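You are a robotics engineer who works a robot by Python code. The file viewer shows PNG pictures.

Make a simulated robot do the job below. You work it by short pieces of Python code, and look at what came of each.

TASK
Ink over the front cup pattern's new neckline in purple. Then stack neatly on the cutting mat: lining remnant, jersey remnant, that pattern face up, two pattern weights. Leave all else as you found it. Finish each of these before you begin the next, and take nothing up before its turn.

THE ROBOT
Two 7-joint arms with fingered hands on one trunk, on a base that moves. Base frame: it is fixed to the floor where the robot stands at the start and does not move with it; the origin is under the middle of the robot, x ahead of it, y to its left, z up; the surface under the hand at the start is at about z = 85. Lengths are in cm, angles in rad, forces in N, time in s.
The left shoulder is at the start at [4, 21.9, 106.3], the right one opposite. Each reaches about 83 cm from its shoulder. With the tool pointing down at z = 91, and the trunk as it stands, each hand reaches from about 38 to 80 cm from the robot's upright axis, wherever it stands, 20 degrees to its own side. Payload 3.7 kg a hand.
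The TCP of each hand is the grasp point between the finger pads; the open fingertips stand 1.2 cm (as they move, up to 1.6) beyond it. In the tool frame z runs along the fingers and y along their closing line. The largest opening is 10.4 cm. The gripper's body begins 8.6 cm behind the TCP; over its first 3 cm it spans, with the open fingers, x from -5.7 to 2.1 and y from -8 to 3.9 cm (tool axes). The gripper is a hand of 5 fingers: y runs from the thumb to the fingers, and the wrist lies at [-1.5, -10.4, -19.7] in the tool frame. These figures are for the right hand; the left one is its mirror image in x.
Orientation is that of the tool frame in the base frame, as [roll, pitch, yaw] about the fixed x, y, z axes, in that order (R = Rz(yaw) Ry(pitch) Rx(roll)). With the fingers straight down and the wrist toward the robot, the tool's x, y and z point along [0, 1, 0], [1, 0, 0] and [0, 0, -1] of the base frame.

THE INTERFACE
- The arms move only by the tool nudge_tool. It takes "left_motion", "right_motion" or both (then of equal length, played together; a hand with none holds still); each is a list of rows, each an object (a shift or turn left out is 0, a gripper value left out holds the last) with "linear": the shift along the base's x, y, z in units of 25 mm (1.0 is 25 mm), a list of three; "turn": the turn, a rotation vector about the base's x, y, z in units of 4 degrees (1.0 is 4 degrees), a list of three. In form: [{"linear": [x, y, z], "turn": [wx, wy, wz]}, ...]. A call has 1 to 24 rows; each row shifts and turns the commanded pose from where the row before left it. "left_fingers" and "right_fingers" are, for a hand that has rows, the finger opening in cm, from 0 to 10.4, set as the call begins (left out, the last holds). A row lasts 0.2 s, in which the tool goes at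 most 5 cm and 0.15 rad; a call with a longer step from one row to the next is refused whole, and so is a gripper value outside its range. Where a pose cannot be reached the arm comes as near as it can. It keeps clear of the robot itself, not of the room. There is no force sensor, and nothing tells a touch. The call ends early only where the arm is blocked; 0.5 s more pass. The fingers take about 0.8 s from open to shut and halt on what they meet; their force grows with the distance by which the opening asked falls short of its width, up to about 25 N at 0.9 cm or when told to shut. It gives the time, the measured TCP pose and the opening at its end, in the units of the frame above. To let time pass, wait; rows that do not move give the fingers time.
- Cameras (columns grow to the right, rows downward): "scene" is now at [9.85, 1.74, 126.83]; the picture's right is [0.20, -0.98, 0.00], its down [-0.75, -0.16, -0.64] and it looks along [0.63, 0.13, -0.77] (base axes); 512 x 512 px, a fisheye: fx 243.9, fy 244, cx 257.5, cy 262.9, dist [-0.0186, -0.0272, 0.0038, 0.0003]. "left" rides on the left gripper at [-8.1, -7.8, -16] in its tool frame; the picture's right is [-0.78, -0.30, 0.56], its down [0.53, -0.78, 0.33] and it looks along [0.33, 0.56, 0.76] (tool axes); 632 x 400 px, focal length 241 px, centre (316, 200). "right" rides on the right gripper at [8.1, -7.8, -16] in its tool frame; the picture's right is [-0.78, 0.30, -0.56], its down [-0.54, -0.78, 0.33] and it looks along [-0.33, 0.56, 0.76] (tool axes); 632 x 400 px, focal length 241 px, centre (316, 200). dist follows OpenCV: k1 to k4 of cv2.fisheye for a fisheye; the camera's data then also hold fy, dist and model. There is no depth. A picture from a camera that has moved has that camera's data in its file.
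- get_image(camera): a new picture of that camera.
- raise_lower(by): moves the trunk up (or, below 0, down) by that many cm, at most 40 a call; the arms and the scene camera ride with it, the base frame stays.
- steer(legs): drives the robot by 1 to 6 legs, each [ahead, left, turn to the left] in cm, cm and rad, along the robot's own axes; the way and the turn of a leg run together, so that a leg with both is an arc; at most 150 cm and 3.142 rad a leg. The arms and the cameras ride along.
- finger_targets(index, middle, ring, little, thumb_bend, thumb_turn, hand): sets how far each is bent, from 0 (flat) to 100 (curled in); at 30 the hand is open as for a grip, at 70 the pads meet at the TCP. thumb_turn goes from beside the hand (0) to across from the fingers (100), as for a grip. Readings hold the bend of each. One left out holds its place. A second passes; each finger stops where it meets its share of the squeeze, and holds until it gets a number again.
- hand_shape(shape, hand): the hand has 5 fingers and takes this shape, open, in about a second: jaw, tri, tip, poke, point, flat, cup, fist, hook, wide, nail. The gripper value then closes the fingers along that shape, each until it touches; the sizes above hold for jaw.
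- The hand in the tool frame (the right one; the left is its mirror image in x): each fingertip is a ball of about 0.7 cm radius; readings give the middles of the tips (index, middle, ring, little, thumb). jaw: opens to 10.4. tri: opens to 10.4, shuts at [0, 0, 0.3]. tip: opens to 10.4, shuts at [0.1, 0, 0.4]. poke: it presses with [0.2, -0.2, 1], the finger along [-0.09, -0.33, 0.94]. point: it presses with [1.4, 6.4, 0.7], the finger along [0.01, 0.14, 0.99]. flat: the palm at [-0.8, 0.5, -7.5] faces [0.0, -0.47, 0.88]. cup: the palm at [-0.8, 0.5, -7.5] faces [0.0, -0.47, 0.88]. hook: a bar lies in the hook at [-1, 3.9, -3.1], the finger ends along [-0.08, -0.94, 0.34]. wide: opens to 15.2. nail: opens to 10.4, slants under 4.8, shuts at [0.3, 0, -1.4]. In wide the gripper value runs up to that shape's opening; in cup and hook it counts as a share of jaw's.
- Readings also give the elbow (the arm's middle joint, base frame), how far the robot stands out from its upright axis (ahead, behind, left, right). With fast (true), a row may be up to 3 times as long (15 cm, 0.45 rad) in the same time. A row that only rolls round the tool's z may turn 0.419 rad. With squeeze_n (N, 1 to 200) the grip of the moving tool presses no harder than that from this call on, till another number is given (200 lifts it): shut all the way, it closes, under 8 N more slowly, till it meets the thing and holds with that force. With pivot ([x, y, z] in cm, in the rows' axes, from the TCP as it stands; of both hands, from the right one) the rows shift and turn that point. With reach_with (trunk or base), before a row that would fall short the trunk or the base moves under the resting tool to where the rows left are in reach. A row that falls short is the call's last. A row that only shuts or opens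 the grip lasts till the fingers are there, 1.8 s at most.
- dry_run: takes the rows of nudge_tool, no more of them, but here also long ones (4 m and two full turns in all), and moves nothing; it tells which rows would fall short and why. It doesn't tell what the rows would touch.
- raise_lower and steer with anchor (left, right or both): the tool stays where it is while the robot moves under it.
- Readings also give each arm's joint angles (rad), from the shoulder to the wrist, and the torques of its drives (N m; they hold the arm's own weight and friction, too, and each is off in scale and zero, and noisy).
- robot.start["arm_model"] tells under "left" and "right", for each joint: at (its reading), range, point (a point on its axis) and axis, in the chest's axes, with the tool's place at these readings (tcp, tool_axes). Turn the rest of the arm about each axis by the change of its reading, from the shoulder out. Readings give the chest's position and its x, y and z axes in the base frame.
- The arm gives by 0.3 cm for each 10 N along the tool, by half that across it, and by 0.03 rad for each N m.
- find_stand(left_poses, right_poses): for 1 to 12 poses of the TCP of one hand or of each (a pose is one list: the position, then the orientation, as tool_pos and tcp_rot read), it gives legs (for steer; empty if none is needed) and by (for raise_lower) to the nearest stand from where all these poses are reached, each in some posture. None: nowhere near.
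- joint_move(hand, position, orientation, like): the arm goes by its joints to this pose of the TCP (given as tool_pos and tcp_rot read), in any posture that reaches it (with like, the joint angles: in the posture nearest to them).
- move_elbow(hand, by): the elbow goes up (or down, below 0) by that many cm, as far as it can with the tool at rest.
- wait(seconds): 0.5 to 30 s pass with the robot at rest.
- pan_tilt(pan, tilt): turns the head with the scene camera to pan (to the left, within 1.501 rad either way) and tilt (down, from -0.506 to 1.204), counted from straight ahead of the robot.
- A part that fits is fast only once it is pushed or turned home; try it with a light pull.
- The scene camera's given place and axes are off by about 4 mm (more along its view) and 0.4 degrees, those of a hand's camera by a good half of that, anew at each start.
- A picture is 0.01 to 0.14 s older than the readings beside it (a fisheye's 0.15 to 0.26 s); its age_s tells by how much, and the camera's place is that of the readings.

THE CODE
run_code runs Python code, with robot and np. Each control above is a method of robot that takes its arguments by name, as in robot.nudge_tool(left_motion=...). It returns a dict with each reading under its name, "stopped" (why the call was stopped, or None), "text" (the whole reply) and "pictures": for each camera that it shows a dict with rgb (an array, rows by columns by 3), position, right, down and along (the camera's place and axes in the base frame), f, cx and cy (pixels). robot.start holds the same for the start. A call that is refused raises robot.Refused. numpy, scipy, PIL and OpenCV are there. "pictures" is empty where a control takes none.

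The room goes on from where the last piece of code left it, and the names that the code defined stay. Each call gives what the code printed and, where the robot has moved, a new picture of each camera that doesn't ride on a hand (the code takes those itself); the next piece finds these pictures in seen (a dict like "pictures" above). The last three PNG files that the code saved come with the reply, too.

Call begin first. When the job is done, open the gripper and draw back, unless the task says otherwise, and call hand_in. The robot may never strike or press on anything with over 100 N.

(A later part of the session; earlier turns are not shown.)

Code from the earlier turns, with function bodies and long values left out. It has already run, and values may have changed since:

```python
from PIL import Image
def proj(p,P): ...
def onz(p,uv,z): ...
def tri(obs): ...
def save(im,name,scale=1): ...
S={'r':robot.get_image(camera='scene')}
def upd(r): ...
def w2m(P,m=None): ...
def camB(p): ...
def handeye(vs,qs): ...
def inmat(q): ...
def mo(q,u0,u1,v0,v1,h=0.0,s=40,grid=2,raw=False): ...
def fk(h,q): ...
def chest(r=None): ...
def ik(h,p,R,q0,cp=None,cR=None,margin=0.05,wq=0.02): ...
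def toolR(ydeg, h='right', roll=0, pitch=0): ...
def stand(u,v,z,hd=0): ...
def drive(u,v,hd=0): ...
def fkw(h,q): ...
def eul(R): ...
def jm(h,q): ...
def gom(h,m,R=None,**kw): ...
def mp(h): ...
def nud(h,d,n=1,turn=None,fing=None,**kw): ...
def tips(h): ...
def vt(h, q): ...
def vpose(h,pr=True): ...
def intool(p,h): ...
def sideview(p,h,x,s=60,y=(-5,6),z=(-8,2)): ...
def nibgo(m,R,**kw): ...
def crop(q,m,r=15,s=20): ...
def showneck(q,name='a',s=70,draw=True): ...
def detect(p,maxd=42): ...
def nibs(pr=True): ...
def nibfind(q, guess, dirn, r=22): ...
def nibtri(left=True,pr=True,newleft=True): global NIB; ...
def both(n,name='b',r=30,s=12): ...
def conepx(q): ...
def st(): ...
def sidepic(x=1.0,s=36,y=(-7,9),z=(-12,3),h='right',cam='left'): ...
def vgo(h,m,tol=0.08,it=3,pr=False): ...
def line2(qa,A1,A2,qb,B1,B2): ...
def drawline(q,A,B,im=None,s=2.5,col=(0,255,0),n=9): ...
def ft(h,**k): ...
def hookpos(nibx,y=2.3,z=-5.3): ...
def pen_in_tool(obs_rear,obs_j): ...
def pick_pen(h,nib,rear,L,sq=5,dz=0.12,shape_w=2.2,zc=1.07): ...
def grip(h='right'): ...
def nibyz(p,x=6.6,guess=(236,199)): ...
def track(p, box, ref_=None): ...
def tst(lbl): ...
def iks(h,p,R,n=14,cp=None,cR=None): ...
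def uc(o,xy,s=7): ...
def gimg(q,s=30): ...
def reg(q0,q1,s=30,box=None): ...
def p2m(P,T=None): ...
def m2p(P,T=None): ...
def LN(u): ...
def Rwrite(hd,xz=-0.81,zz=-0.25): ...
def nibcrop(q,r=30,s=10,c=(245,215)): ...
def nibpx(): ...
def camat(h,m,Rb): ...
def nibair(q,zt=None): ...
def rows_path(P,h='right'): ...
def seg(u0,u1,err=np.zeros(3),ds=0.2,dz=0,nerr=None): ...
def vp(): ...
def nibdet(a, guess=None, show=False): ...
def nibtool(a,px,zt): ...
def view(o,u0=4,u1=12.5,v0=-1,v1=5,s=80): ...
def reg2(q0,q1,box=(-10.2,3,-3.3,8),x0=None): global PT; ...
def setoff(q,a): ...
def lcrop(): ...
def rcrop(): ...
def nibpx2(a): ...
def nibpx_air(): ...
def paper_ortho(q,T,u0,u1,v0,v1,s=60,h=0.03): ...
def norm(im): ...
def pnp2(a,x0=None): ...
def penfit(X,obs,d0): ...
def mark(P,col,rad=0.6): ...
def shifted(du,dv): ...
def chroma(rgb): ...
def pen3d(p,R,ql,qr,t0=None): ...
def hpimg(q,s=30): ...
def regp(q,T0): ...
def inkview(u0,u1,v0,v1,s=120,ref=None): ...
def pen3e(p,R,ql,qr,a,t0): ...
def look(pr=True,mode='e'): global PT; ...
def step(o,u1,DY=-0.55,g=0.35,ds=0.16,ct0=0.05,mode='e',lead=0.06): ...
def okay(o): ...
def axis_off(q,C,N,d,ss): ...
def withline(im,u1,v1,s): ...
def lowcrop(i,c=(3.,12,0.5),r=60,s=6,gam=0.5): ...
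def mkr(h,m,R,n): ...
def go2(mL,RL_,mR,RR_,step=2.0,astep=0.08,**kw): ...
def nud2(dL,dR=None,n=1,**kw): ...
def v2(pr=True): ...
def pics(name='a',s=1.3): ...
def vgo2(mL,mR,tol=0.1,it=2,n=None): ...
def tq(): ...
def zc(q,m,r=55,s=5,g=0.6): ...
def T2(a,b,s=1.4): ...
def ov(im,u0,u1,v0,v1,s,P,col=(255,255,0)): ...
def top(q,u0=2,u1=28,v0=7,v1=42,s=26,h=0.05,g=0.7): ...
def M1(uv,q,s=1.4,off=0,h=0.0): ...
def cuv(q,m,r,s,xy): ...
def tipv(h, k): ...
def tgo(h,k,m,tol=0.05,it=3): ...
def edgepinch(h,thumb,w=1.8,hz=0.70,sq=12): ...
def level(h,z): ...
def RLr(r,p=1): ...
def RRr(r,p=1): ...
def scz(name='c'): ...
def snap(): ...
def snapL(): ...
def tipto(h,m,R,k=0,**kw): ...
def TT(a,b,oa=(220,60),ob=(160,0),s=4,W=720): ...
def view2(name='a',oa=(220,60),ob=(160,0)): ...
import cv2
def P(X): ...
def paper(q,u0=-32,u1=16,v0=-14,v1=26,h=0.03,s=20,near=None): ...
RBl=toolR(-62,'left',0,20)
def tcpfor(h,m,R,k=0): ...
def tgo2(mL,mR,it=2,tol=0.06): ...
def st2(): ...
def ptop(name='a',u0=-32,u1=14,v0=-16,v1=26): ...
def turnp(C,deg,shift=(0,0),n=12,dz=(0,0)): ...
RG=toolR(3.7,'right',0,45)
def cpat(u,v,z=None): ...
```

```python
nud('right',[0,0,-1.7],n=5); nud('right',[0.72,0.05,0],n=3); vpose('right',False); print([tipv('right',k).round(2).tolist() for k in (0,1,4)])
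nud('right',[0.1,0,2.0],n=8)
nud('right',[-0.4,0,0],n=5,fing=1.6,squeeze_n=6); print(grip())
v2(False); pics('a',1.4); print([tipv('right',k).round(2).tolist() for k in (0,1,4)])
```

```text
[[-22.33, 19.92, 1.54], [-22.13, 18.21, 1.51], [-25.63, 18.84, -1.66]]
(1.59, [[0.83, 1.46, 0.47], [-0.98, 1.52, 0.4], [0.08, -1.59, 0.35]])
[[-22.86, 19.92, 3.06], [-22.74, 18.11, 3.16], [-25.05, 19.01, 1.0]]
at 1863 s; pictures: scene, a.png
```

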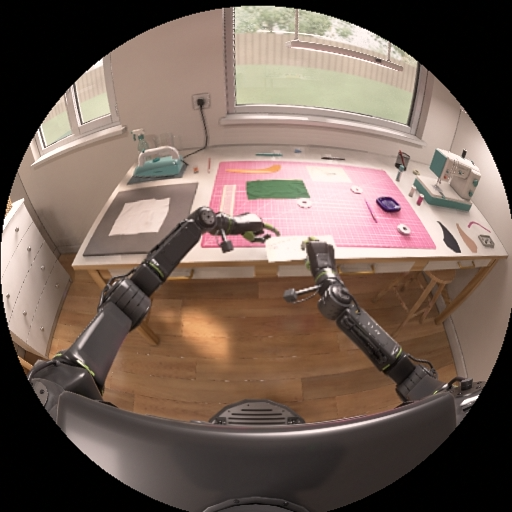

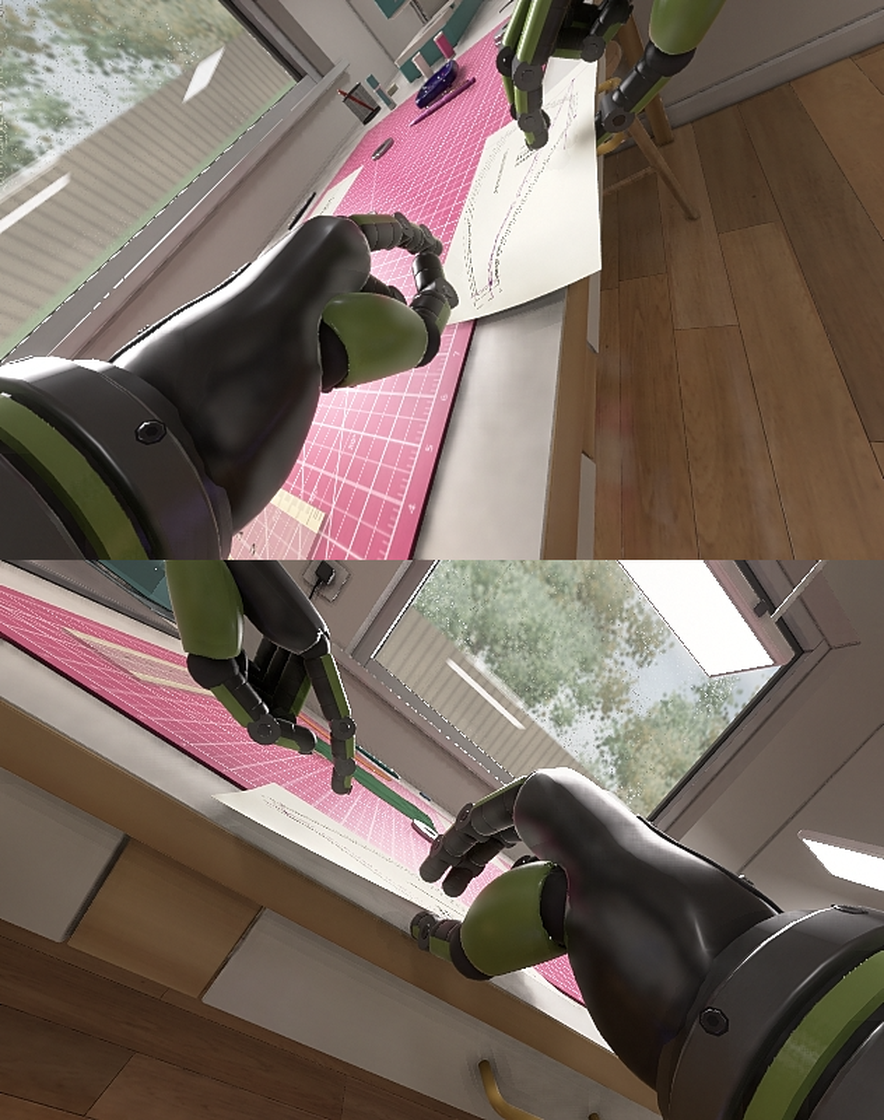

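```python
def zoom2(oa,ob,name='a',w=120):
    a=Image.fromarray(S['qleft']['rgb']).crop((oa[0],oa[1],oa[0]+w,oa[1]+w)).resize((720,720),Image.LANCZOS)
    b=Image.fromarray(S['qright']['rgb']).crop((ob[0],ob[1],ob[0]+w,ob[1]+w)).resize((720,720),Image.LANCZOS)
    ims=[np.array(a).copy(),np.array(b).copy()]; s=720/w
    for im,q,o in zip(ims,(S['qleft'],S['qright']),(oa,ob)):
        c=inmat(q)
        for k in (0,1,4):
            t=tipv('right',k); p=np.array(proj(c,t)).ravel()[:2]; P=tuple(np.round((p-o+0.5)*s-0.5).astype(int).tolist())
            cv2.circle(im,P,int(241*0.7/np.dot(t-np.array(c['position']),c['along'])*s),(255,0,0),1)
    save(np.hstack(ims),name,1)
zoom2((350,30),(250,190))
T2((601,268),(212,795))
```

```text
[-26.83  30.23   1.72] [array([-0.6, -0.7]), array([-1.1,  0.3])]
at 1863 s; pictures: a.png
```

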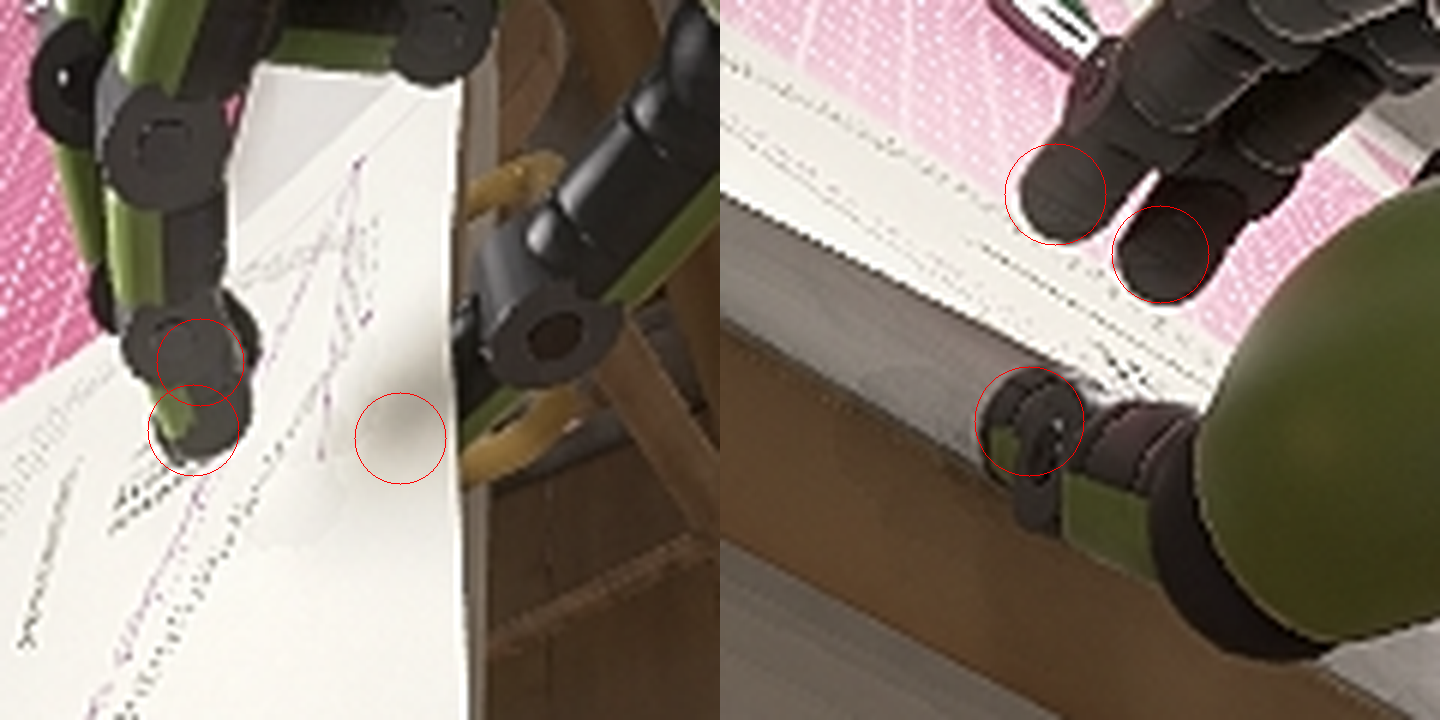

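```python
nud('right',[-0.25,0,0.1],n=5,fing=0.7,squeeze_n=6); print(grip())
nud('right',[0,0,0.1],n=8,fing=0.0,squeeze_n=6); print(grip())
v2(False); pics('b',1.4); zoom2((350,30),(250,190))
```

```text
(0.78, [[0.74, 1.1, 0.4], [-0.94, 0.96, 0.46], [-0.05, -1.09, 0.31]])
(0.0, [[0.85, 0.12, 0.38], [-0.79, 0.22, 0.48], [-0.07, -0.79, 0.48]])
right pnp poor 0 None
at 1868 s; pictures: scene, b.png, a.png
```

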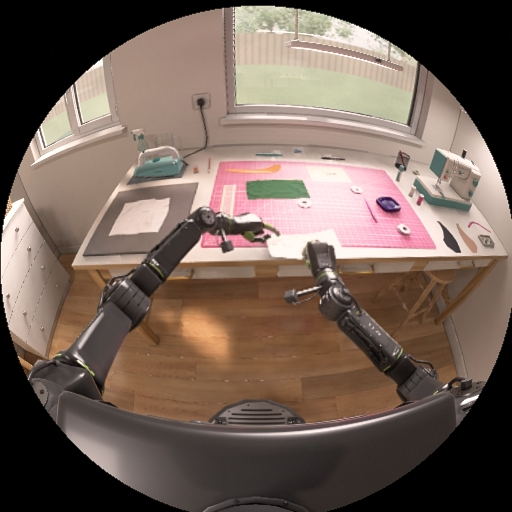

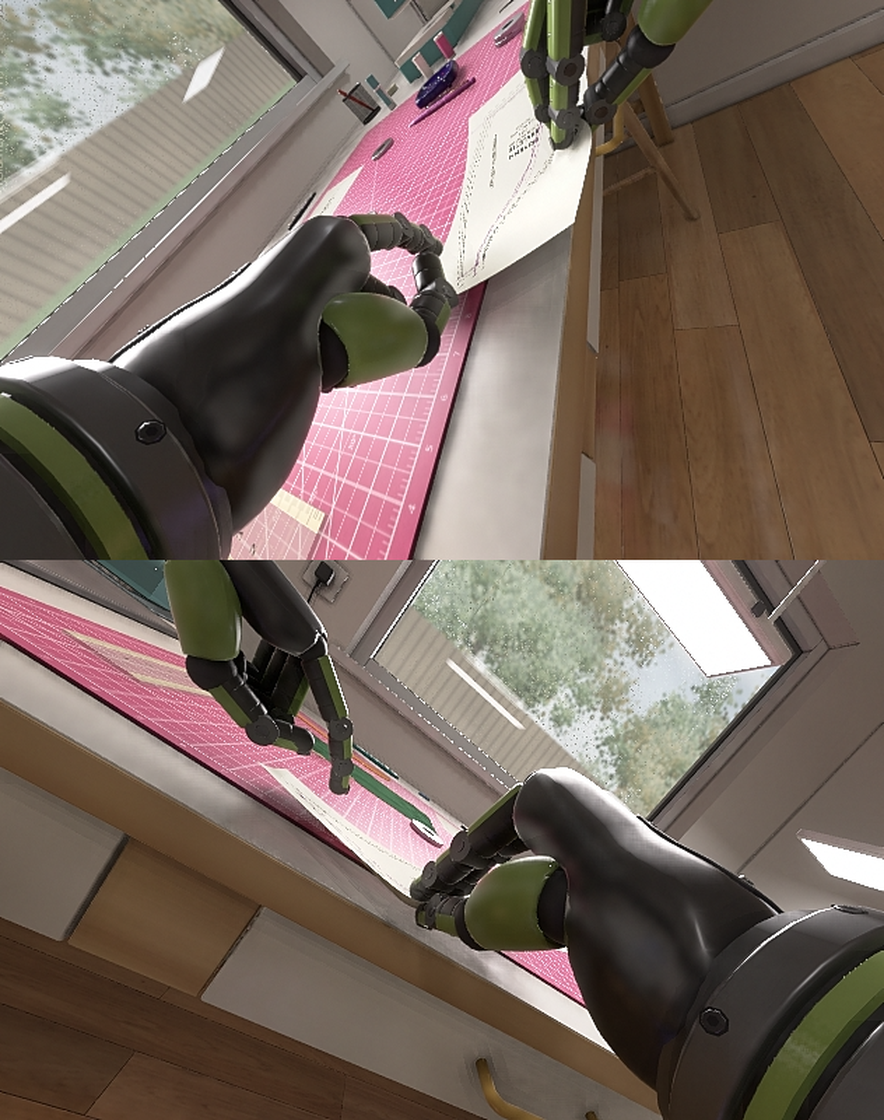

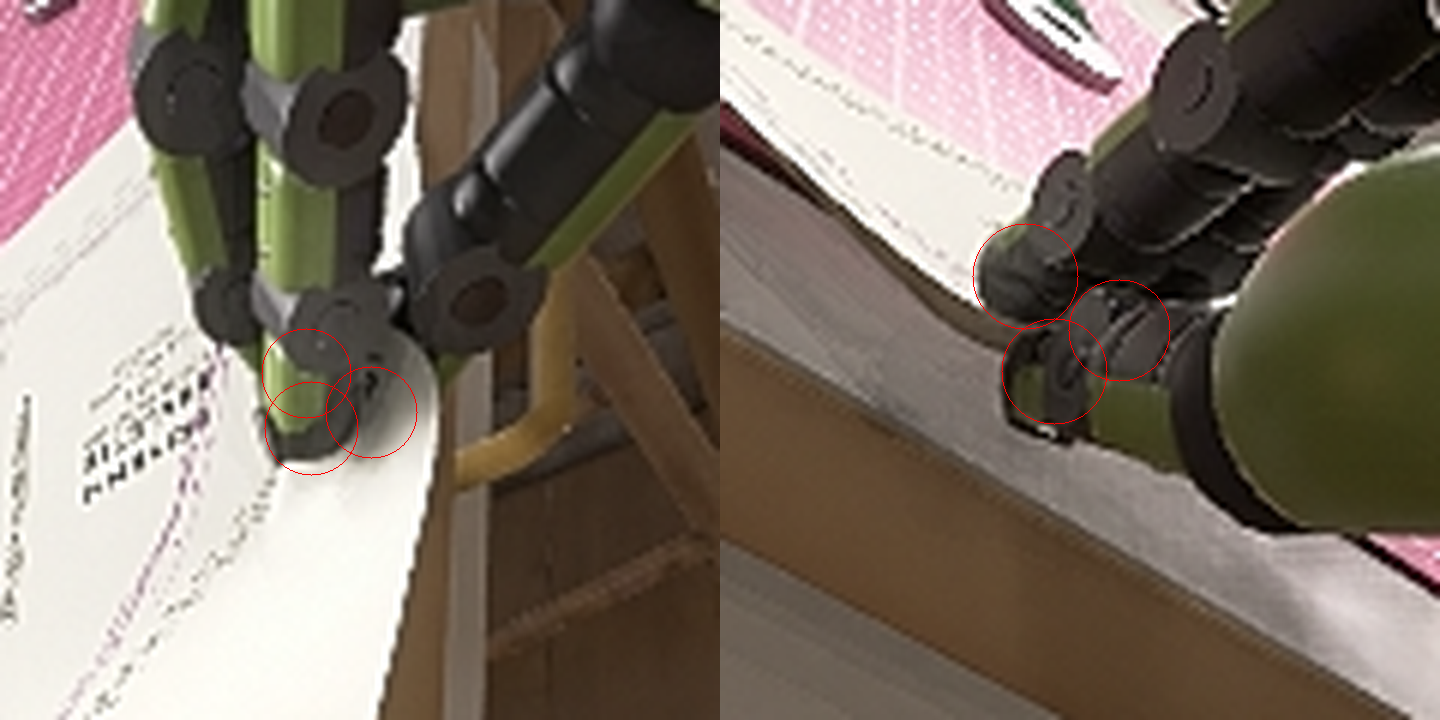

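```python
nud('left',[0,0,3],n=2); nud('left',[2,12,5],n=6)
nud('right',[1.5,0,3],n=8); v2(False); pics('a',1.4)
nud('right',[2.5,0,7],n=12); v2(False); pics('b',1.4); print(grip())
```

```text
right pnp poor 0 None
(0.0, [[0.85, 0.12, 0.38], [-0.79, 0.22, 0.48], [-0.07, -0.79, 0.48]])
at 1875 s; pictures: scene, a.png, b.png
```

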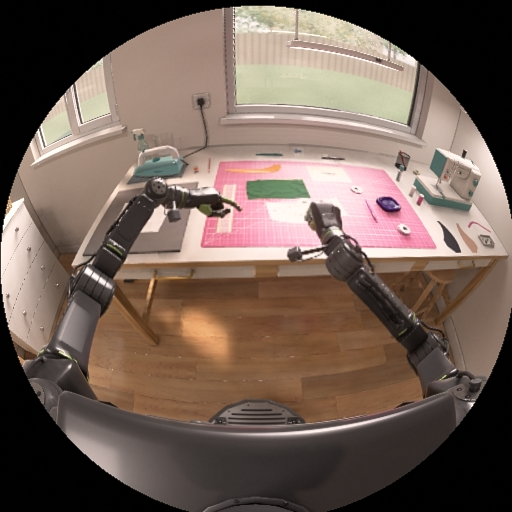

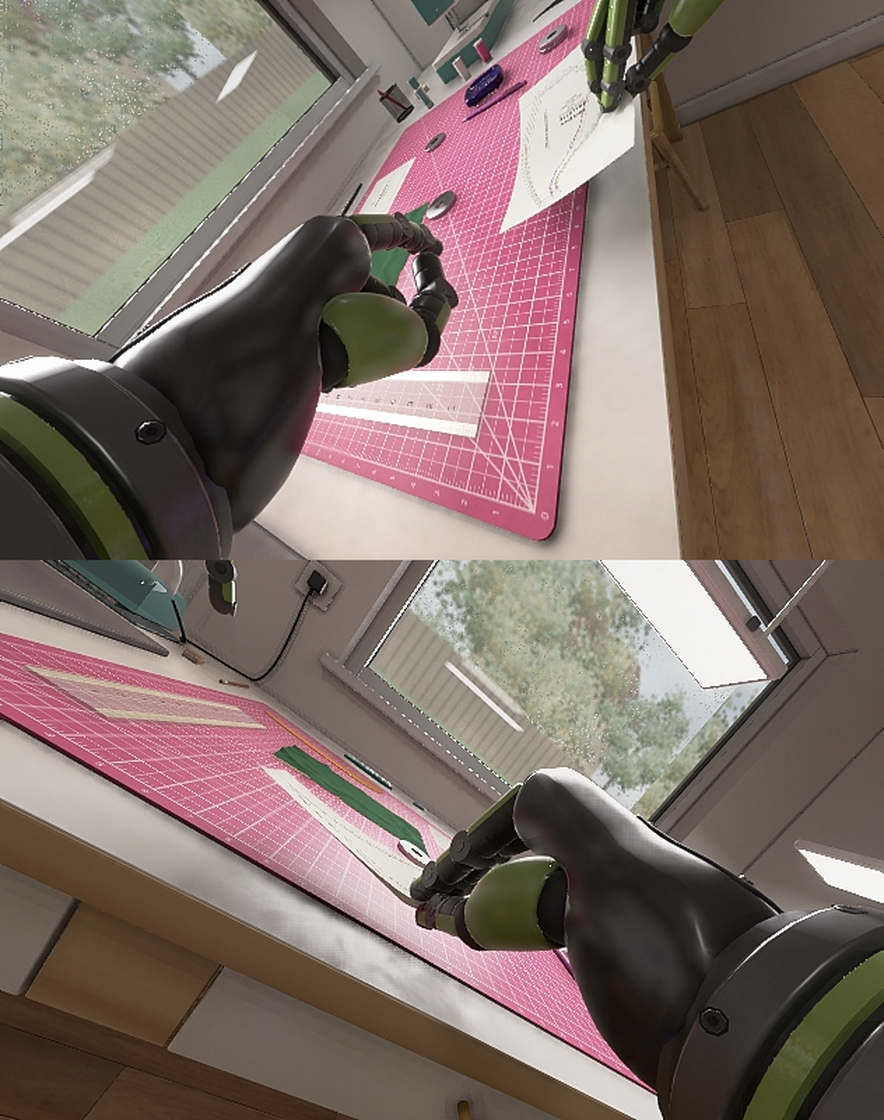

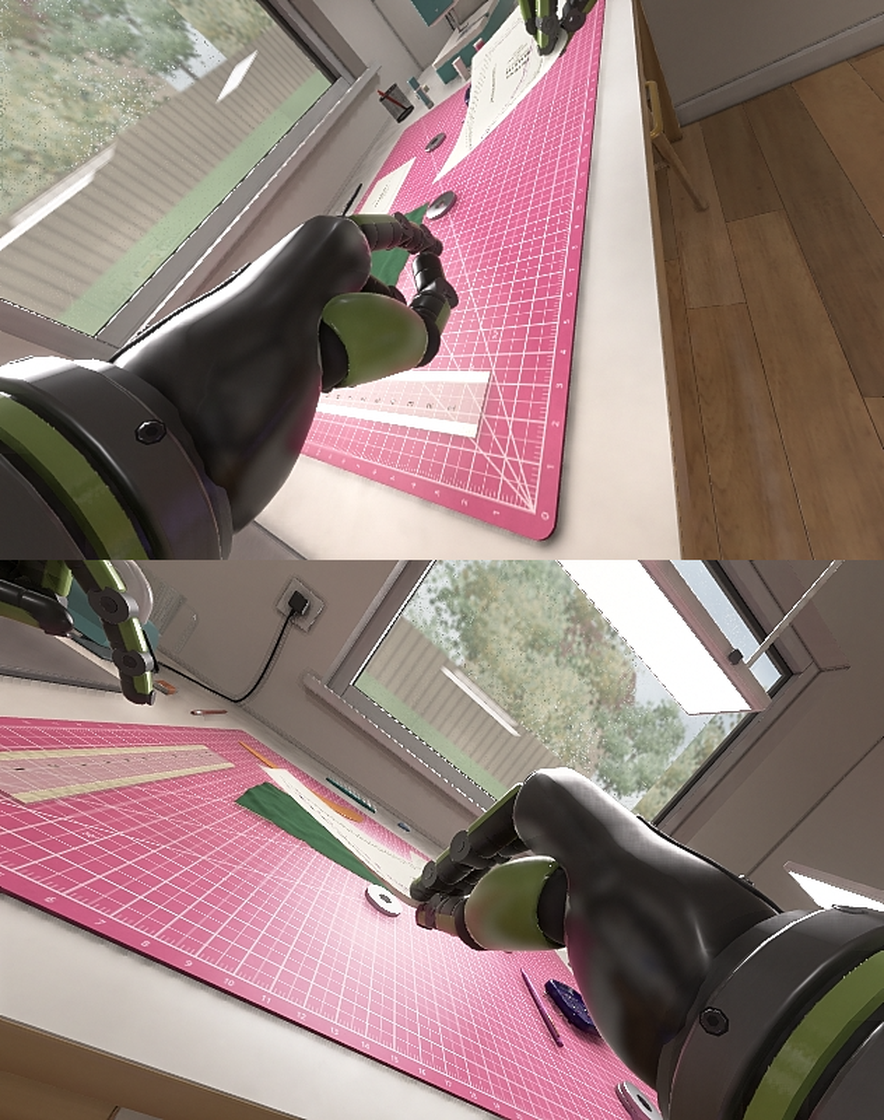

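```python
nud('left',[0,3,5],n=3)
drive(-55,38,0)
r=upd(robot.move_elbow(hand='right',by=8)); print(r['stopped'],w2m(r['right_elbow']))
RO=toolR(-55,'left',0,5)
tipto('left',[21,42,13],RO)
v2(); pics('b',1.4); print(grip())
```

```text
stop None at [-55.3  37.7   0. ] -0.6091945578716847 [9.87, 64.07, 120.51]
None [-31.91681461  -4.20249128  20.4721466 ]
left vis [16.4  48.52 13.1 ] read [16.33 48.63 13.08] n 178 w 9.62 q [1.456, 0.082, -0.84, 0.157, 1.559, -1.129, -1.121] elb h 32.9
right vis [ 6.46 22.6  12.71] read [ 6.55 22.48 12.69] n 88 w 0.0 q [0.904, 0.752, -1.23, 1.862, -0.318, -0.96, 1.468] elb h 20.5
(0.0, [[0.85, 0.12, 0.38], [-0.82, 0.2, 0.48], [-0.07, -0.79, 0.48]])
at 1883 s; pictures: scene, b.png
```

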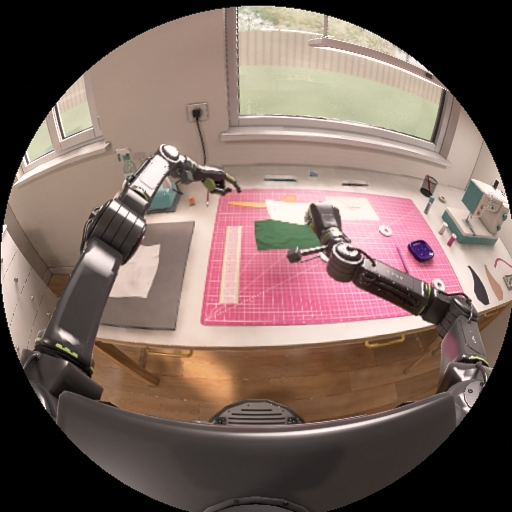

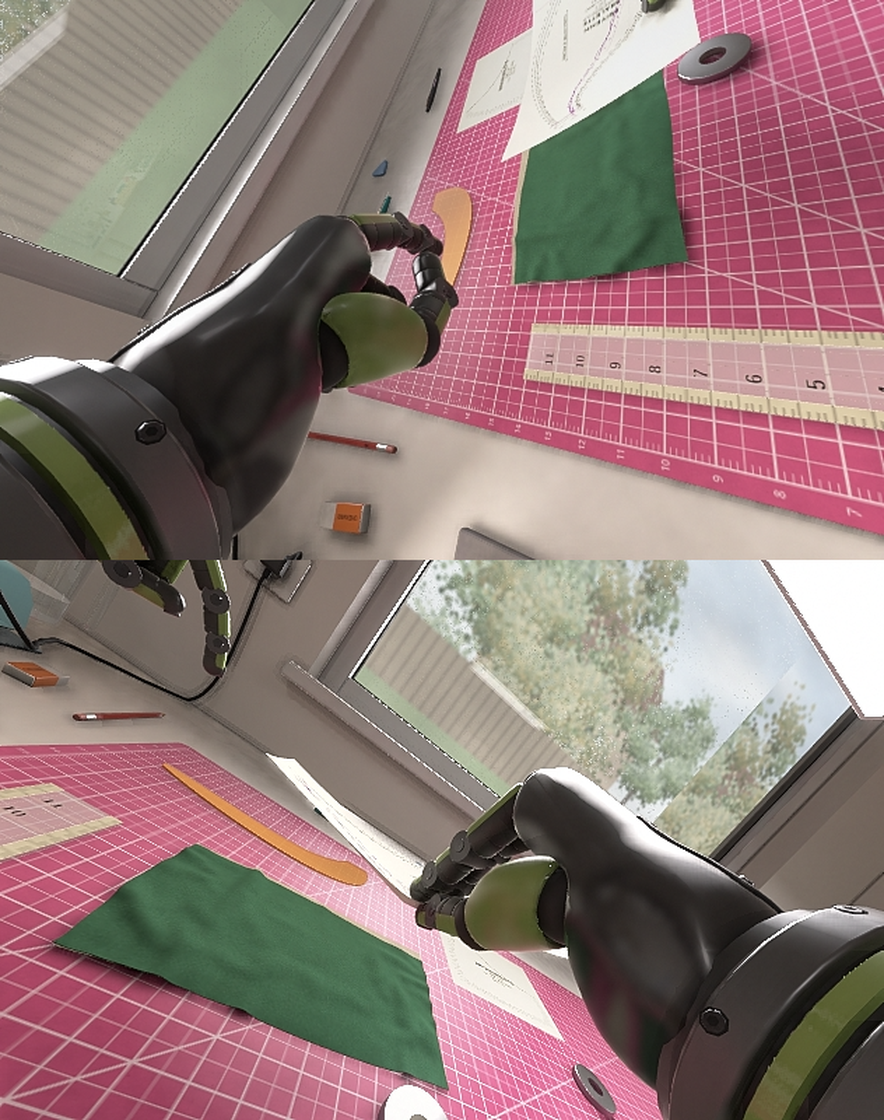

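```python
RO=toolR(-62,'left',0,10)
tipto('left',[15,43,14],RO)
gom('right',[8.3,24.4,8.0],toolR(5,'right',0,45),step=0.8)
v2(); pics('b',1.4); print(grip())
sc=robot.get_image(camera='scene')['pictures']['scene']
save(np.array(Image.fromarray(sc['rgb']).crop((230,180,380,280)).resize((1200,800),Image.LANCZOS)),'a',1)
```

```text
right [68.69, 37.77, 93.49] [2.358, 0.0, 1.451] w 0.0 q [0.834, 0.648, -1.229, 1.695, -0.459, -0.869, 1.541] elb [24.53, 20.49, 103.31] stop None
  err [-0.16  0.11  0.05] 0.11
left vis [13.22 48.88 12.96] read [13.22 49.09 12.96] n 181 w 9.62 q [1.288, 0.291, -0.857, 0.681, 1.527, -1.175, -0.922] elb h 27.7
right vis [ 8.14 24.5   8.05] read [ 8.12 24.48  8.05] n 95 w 0.0 q [0.834, 0.648, -1.229, 1.695, -0.459, -0.869, 1.541] elb h 17.9
(0.0, [[0.85, 0.12, 0.38], [-0.82, 0.2, 0.48], [-0.07, -0.79, 0.48]])
at 1885 s; pictures: scene, b.png, a.png
```

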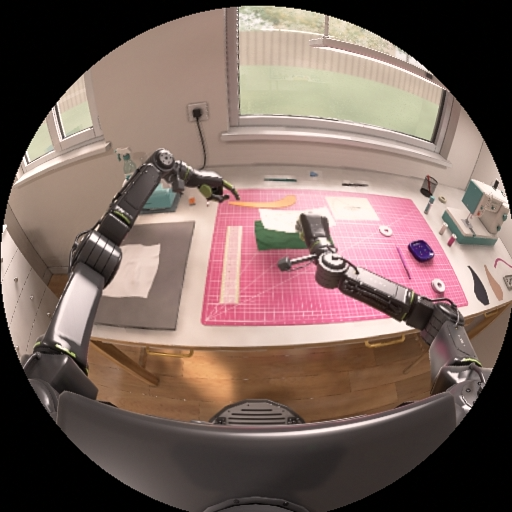

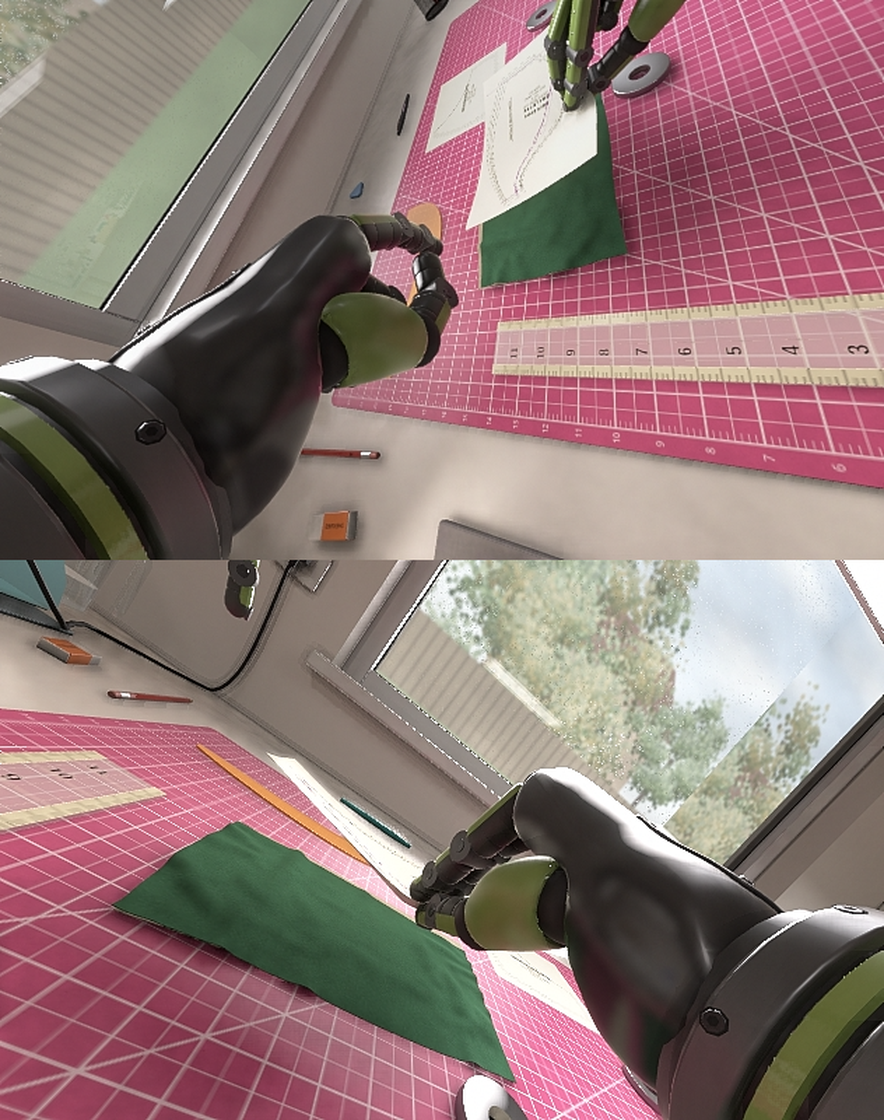

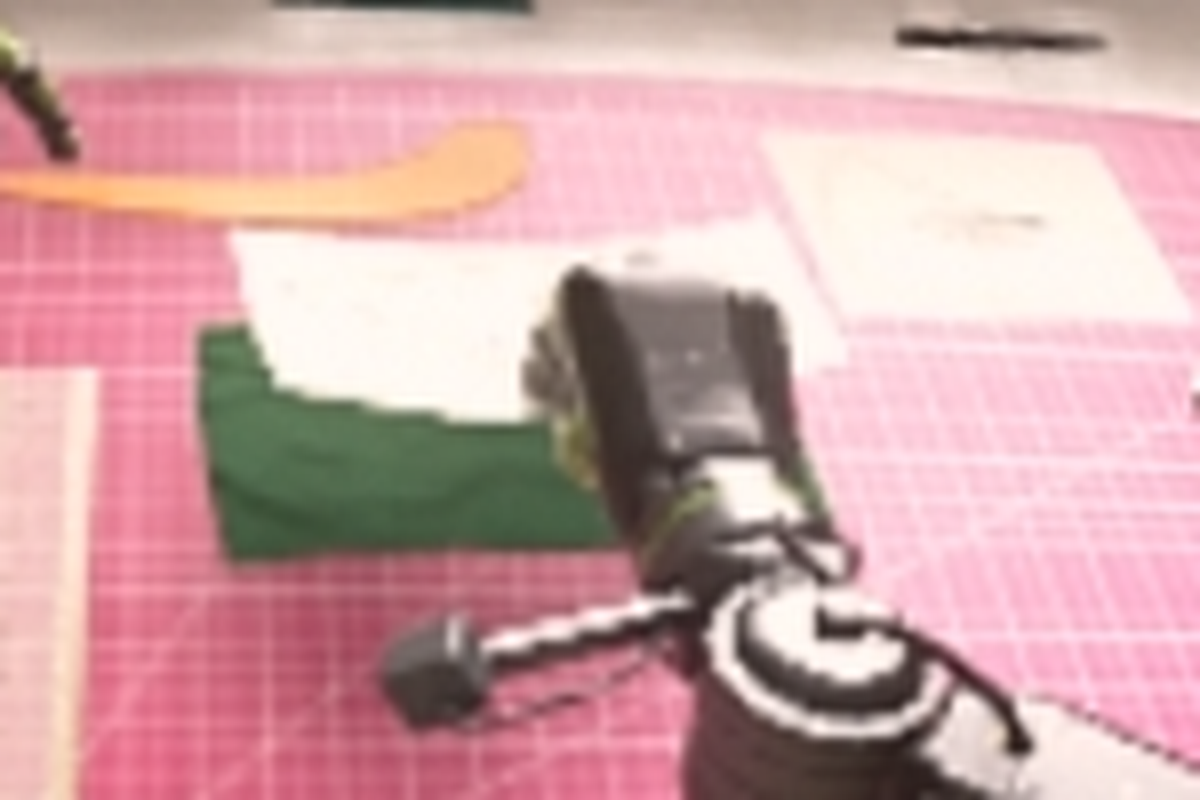

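```python
def T3(l=None,r=None,s_=None,o=(230,180),k=8):
    obs=[]
    if l is not None: obs.append((inmat(S['qleft']),(np.array(l,float)+0.5)/1.4-0.5))
    if r is not None: obs.append((inmat(S['qright']),(np.array(r,float)-[0,560]+0.5)/1.4-0.5))
    if s_ is not None: obs.append((inmat(sc),np.array(o)+(np.array(s_,float)+0.5)/k-0.5))
    X,e=tri(obs); print(np.round(X,2),e); return X
T3((467,229),None,(228,230)); T3((597,153),None,(275,388)); T3((597,153),(266,753)); T3((467,229),(322,815))
T3((625,254),(113,907),(228,560)); T3((482,288),(237,822),(200,330))
print(sc.keys())
```

```text
[16.78 37.14  8.68] [array([0.4, 0.3]), array([ 0.1, -0.2])]
[ 5.51 35.61 10.43] [array([1.2, 0.9]), array([ 0.2, -0.4])]
[ 5.73 34.97 10.01] [array([0., 0.]), array([ 0.1, -0. ])]
[20.62 32.92  4.48] [array([-0.8, -1.1]), array([-1.7,  0.6])]
[ 6.4  37.07  0.22] [array([-0.6,  0.6]), array([ 0.4, -4.2]), array([0.6, 0.8])]
[20.54 38.17  0.11] [array([-0.4,  0.3]), array([-0.7, -0.9]), array([0.5, 0.2])]
dict_keys(['position', 'right', 'down', 'along', 'f', 'cx', 'cy', 'fy', 'dist', 'model', 'age_s', 'rgb'])
at 1885 s; pictures: none, as the robot has not moved
```

```python
vgo('right',[10.5,24.75,5.0],it=2)
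v2(); pics('b',1.4)
sc=robot.get_image(camera='scene')['pictures']['scene']
a=np.array(Image.fromarray(sc['rgb']).crop((230,180,380,280)).resize((1200,800),Image.LANCZOS))
b=np.array(Image.fromarray(S['qleft']['rgb']).crop((300,20,500,220)).resize((800,800),Image.LANCZOS))
save(np.hstack([b,a[:,100:1000]]),'a',1)
```

```text
vis [10.469 24.741  5.046] n 83 read [10.54 24.78  5.03] rot [-0.06 -0.09 -0.14]
left vis [13.22 48.89 12.96] read [13.22 49.11 12.96] n 182 w 9.62 q [1.288, 0.291, -0.857, 0.682, 1.527, -1.175, -0.923] elb h 27.7
right vis [10.47 24.74  5.05] read [10.54 24.78  5.03] n 82 w 0.0 q [0.824, 0.574, -1.236, 1.524, -0.548, -0.784, 1.623] elb h 16.8
at 1888 s; pictures: scene, b.png, a.png
```

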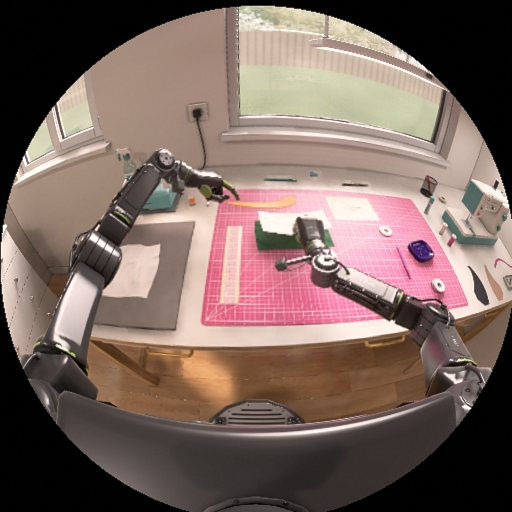

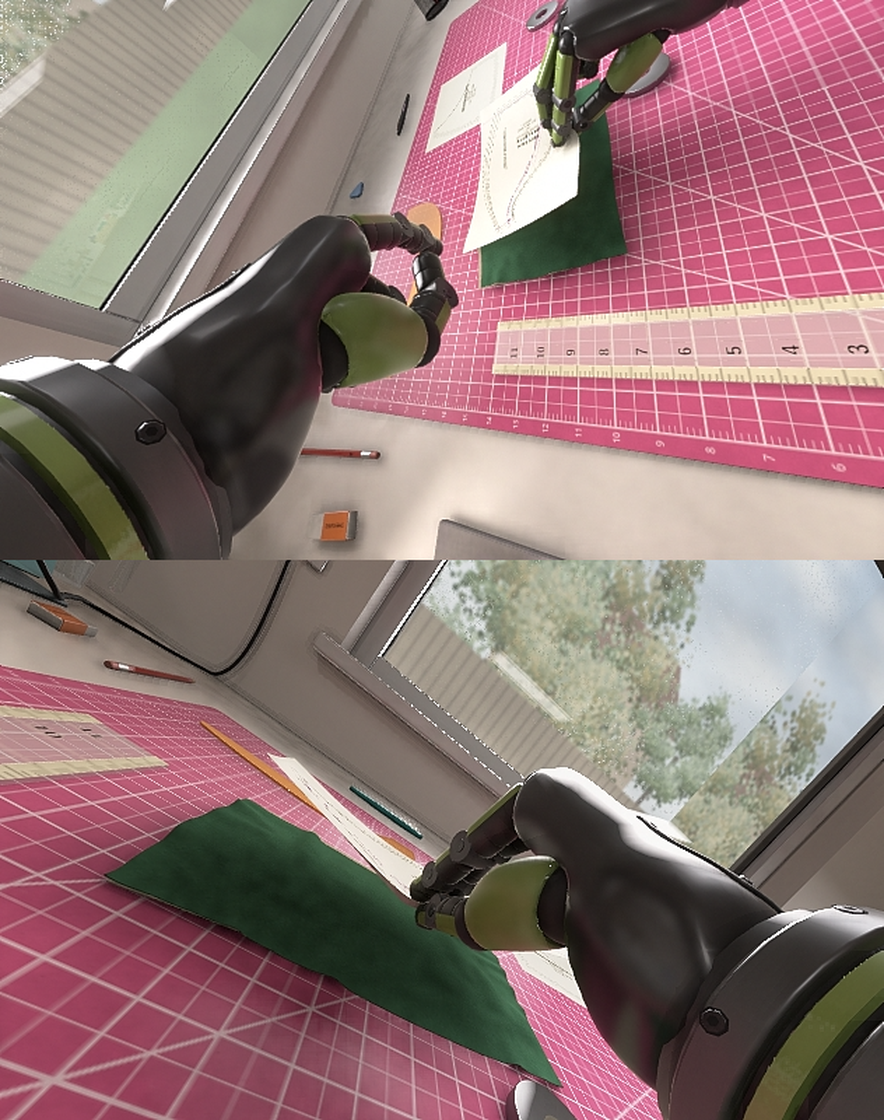

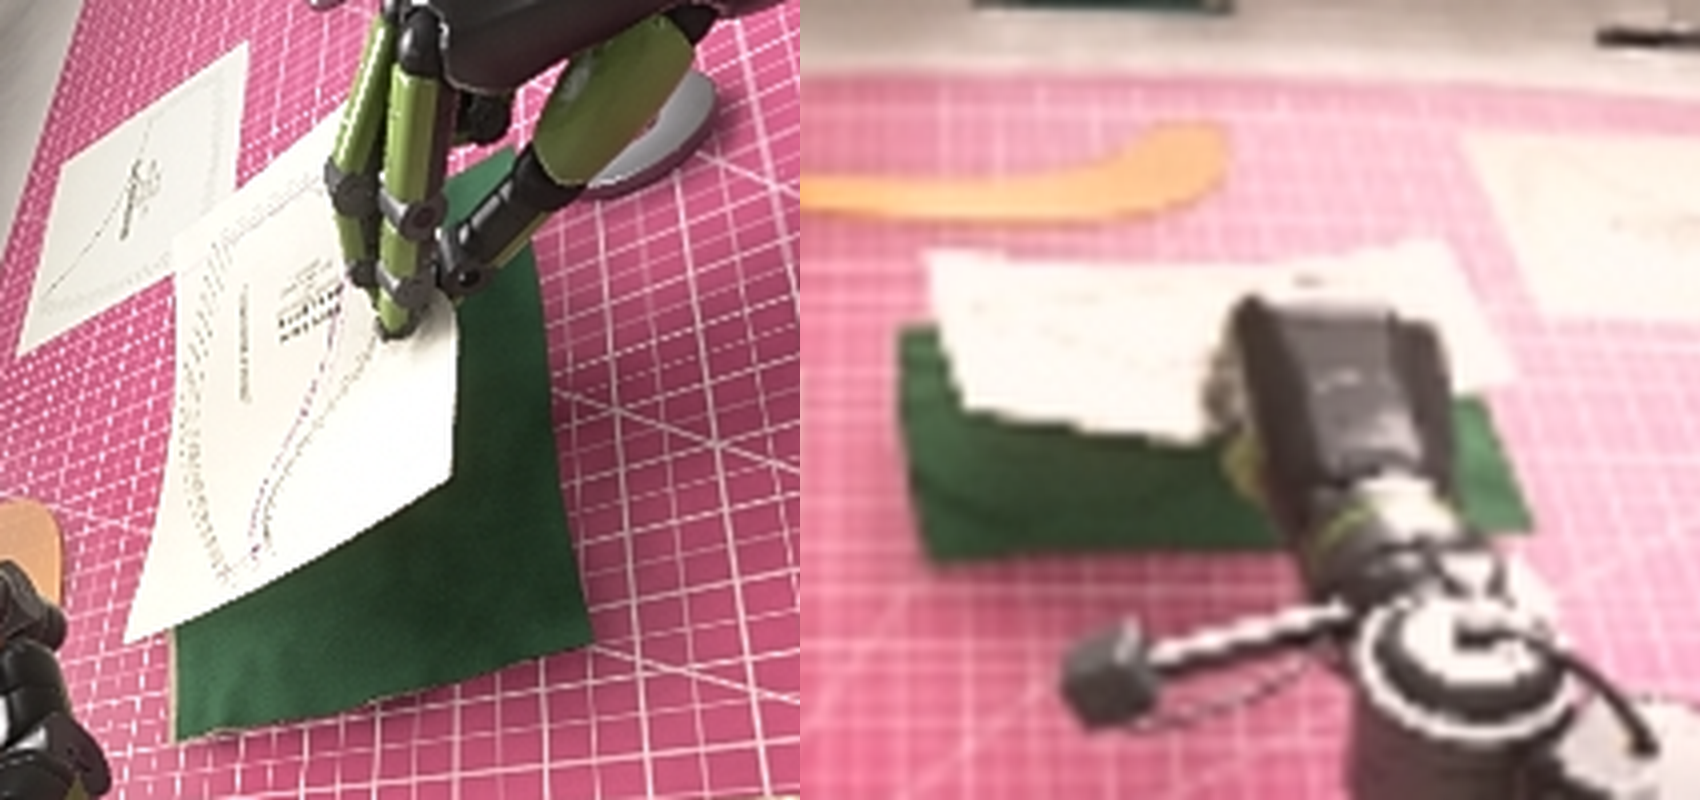

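```python
def T4(l,s_):
    X,e=tri([(inmat(S['qleft']),np.array((300,20))+(np.array(l,float)+0.5)/4-0.5),(inmat(sc),np.array((230,180))+(np.array(s_,float)-[700,0]+0.5)/8-0.5)]); print(np.round(X,2),e); return X
FL=T4((124,644),(926,250)); NL=T4((453,480),(966,408)); FR=T4((172,240),(1440,238))
T4((594,643),(928,562)); T4((520,146),(1536,530)); T4((17,358),(1462,135)); T4((247,40),(1545,315))
print(np.degrees(np.arctan2(-(FL-FR)[0],(FL-FR)[1])), np.linalg.norm(FL-FR), np.linalg.norm(FL-NL))
```

```text
[19.34 37.21  5.66] [array([0.1, 0. ]), array([ 0., -0.])]
[ 7.77 35.85  7.38] [array([0.5, 0.4]), array([ 0.1, -0.2])]
[21.14 14.87  5.37] [array([0.2, 0.1]), array([ 0. , -0.1])]
[ 6.04 37.3   0.86] [array([-0.2, -0.2]), array([-0.1,  0.1])]
[ 7.62 12.76  0.84] [array([-0.8, -0.5]), array([-0.2,  0.4])]
[36.4   9.52  0.44] [array([-0.1, -0. ]), array([-0. ,  0.1])]
[14.35 12.24  8.67] [array([8.4, 4.2]), array([ 0.6, -4.6])]
4.5939777078223525 22.410064996217663 11.774736640903908
at 1888 s; pictures: none, as the robot has not moved
```

```python
nud('right',[-0.25,-0.05,-1.4],n=6); vpose('right')
nud('right',[-0.3,-0.03,-1.3],n=6)
def look(name='a'):
    global sc
    v2(); sc=robot.get_image(camera='scene')['pictures']['scene']
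    a=np.array(Image.fromarray(sc['rgb']).crop((230,180,380,280)).resize((1200,800),Image.LANCZOS))
    b=np.array(Image.fromarray(S['qleft']['rgb']).crop((300,20,500,220)).resize((800,800),Image.LANCZOS))
    save(np.hstack([b,a[:,100:1000]]),name,1)
look(); save(S['qright']['rgb'],'b',1.6); print([tipv('right',k).round(2).tolist() for k in (0,1,4)])
```

```text
vis [10.196 24.637  3.715] n 75 read [10.29 24.62  3.6 ] rot [-0.09 -0.12 -0.13]
left vis [13.22 48.88 12.96] read [13.22 49.1  12.95] n 182 w 9.62 q [1.288, 0.291, -0.857, 0.681, 1.527, -1.175, -0.923] elb h 27.7
right vis [ 9.91 24.79  2.32] read [ 9.92 24.72  2.29] n 62 w 0.0 q [0.784, 0.555, -1.25, 1.473, -0.639, -0.77, 1.702] elb h 15.8
[[10.19, 25.67, 2.13], [10.46, 24.01, 2.12], [9.7, 24.7, 1.42]]
at 1891 s; pictures: scene, a.png, b.png
```

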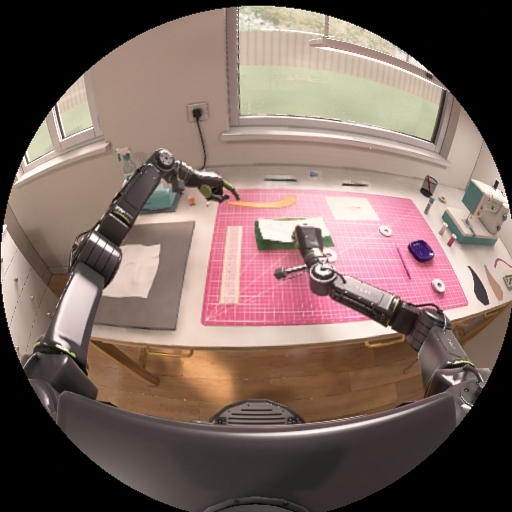

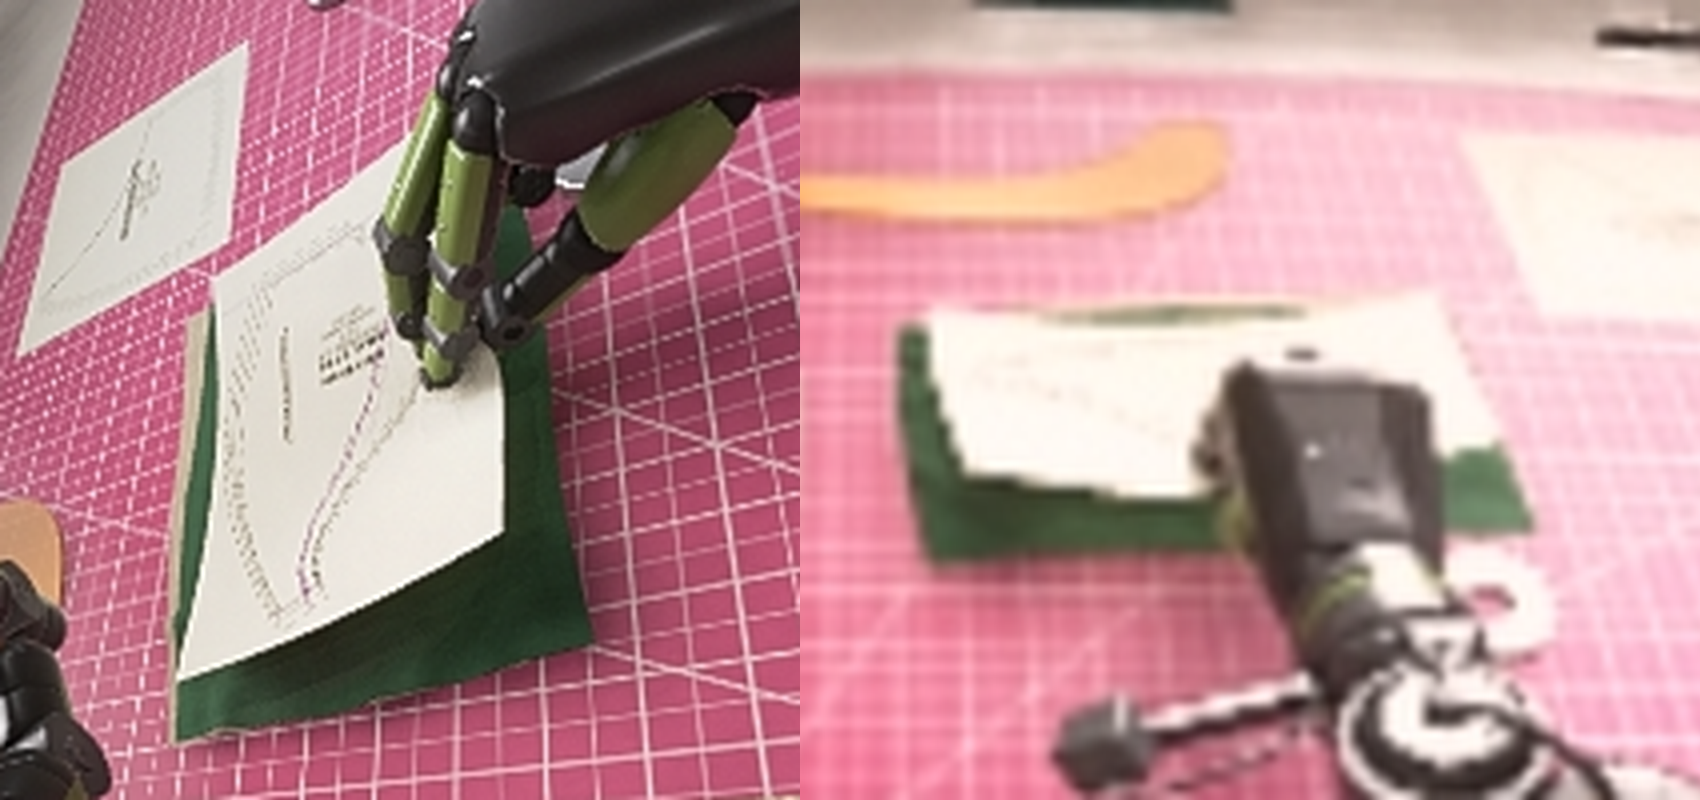

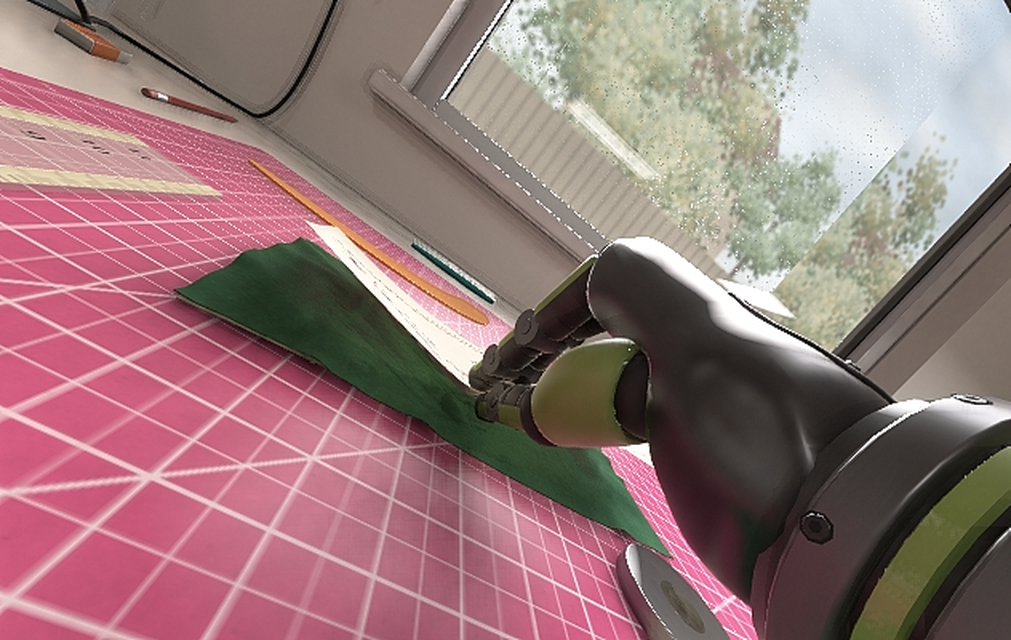

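```python
c=inmat(S['qleft']); C=np.array(c['position'])
def rayv(p,v):
    a=np.array((300,20))+(np.array(p,float)+0.5)/4-0.5; X=onz(c,a,0.0); d=X-C; t=(v-C[1])/d[1]; return (C+t*d).round(2)
for p in [(216,380),(215,420),(214,460),(211,500)]: print(p,[rayv(p,v).tolist() for v in (24.5,25.4,26.3)])
FL=T4((178,681),(926,302)); NL=T4((503,532),(964,472)); FR=T4((214,278),(1438,292))
```

```text
(216, 380) [[18.01, 24.5, 4.66], [17.5, 25.4, 5.34], [16.99, 26.3, 6.02]]
(215, 420) [[19.12, 24.5, 2.81], [18.58, 25.4, 3.55], [18.03, 26.3, 4.29]]
(214, 460) [[20.35, 24.5, 0.77], [19.77, 25.4, 1.57], [19.18, 26.3, 2.37]]
(211, 500) [[21.79, 24.5, -1.46], [21.17, 25.4, -0.59], [20.54, 26.3, 0.28]]
[18.85 37.27  3.1 ] [array([-0.5, -0.4]), array([-0.1,  0.3])]
[ 7.24 35.85  4.71] [array([1.2, 0.9]), array([ 0.3, -0.5])]
[20.63 14.61  2.62] [array([-0.1, -0.1]), array([-0. ,  0.1])]
at 1891 s; pictures: none, as the robot has not moved
```

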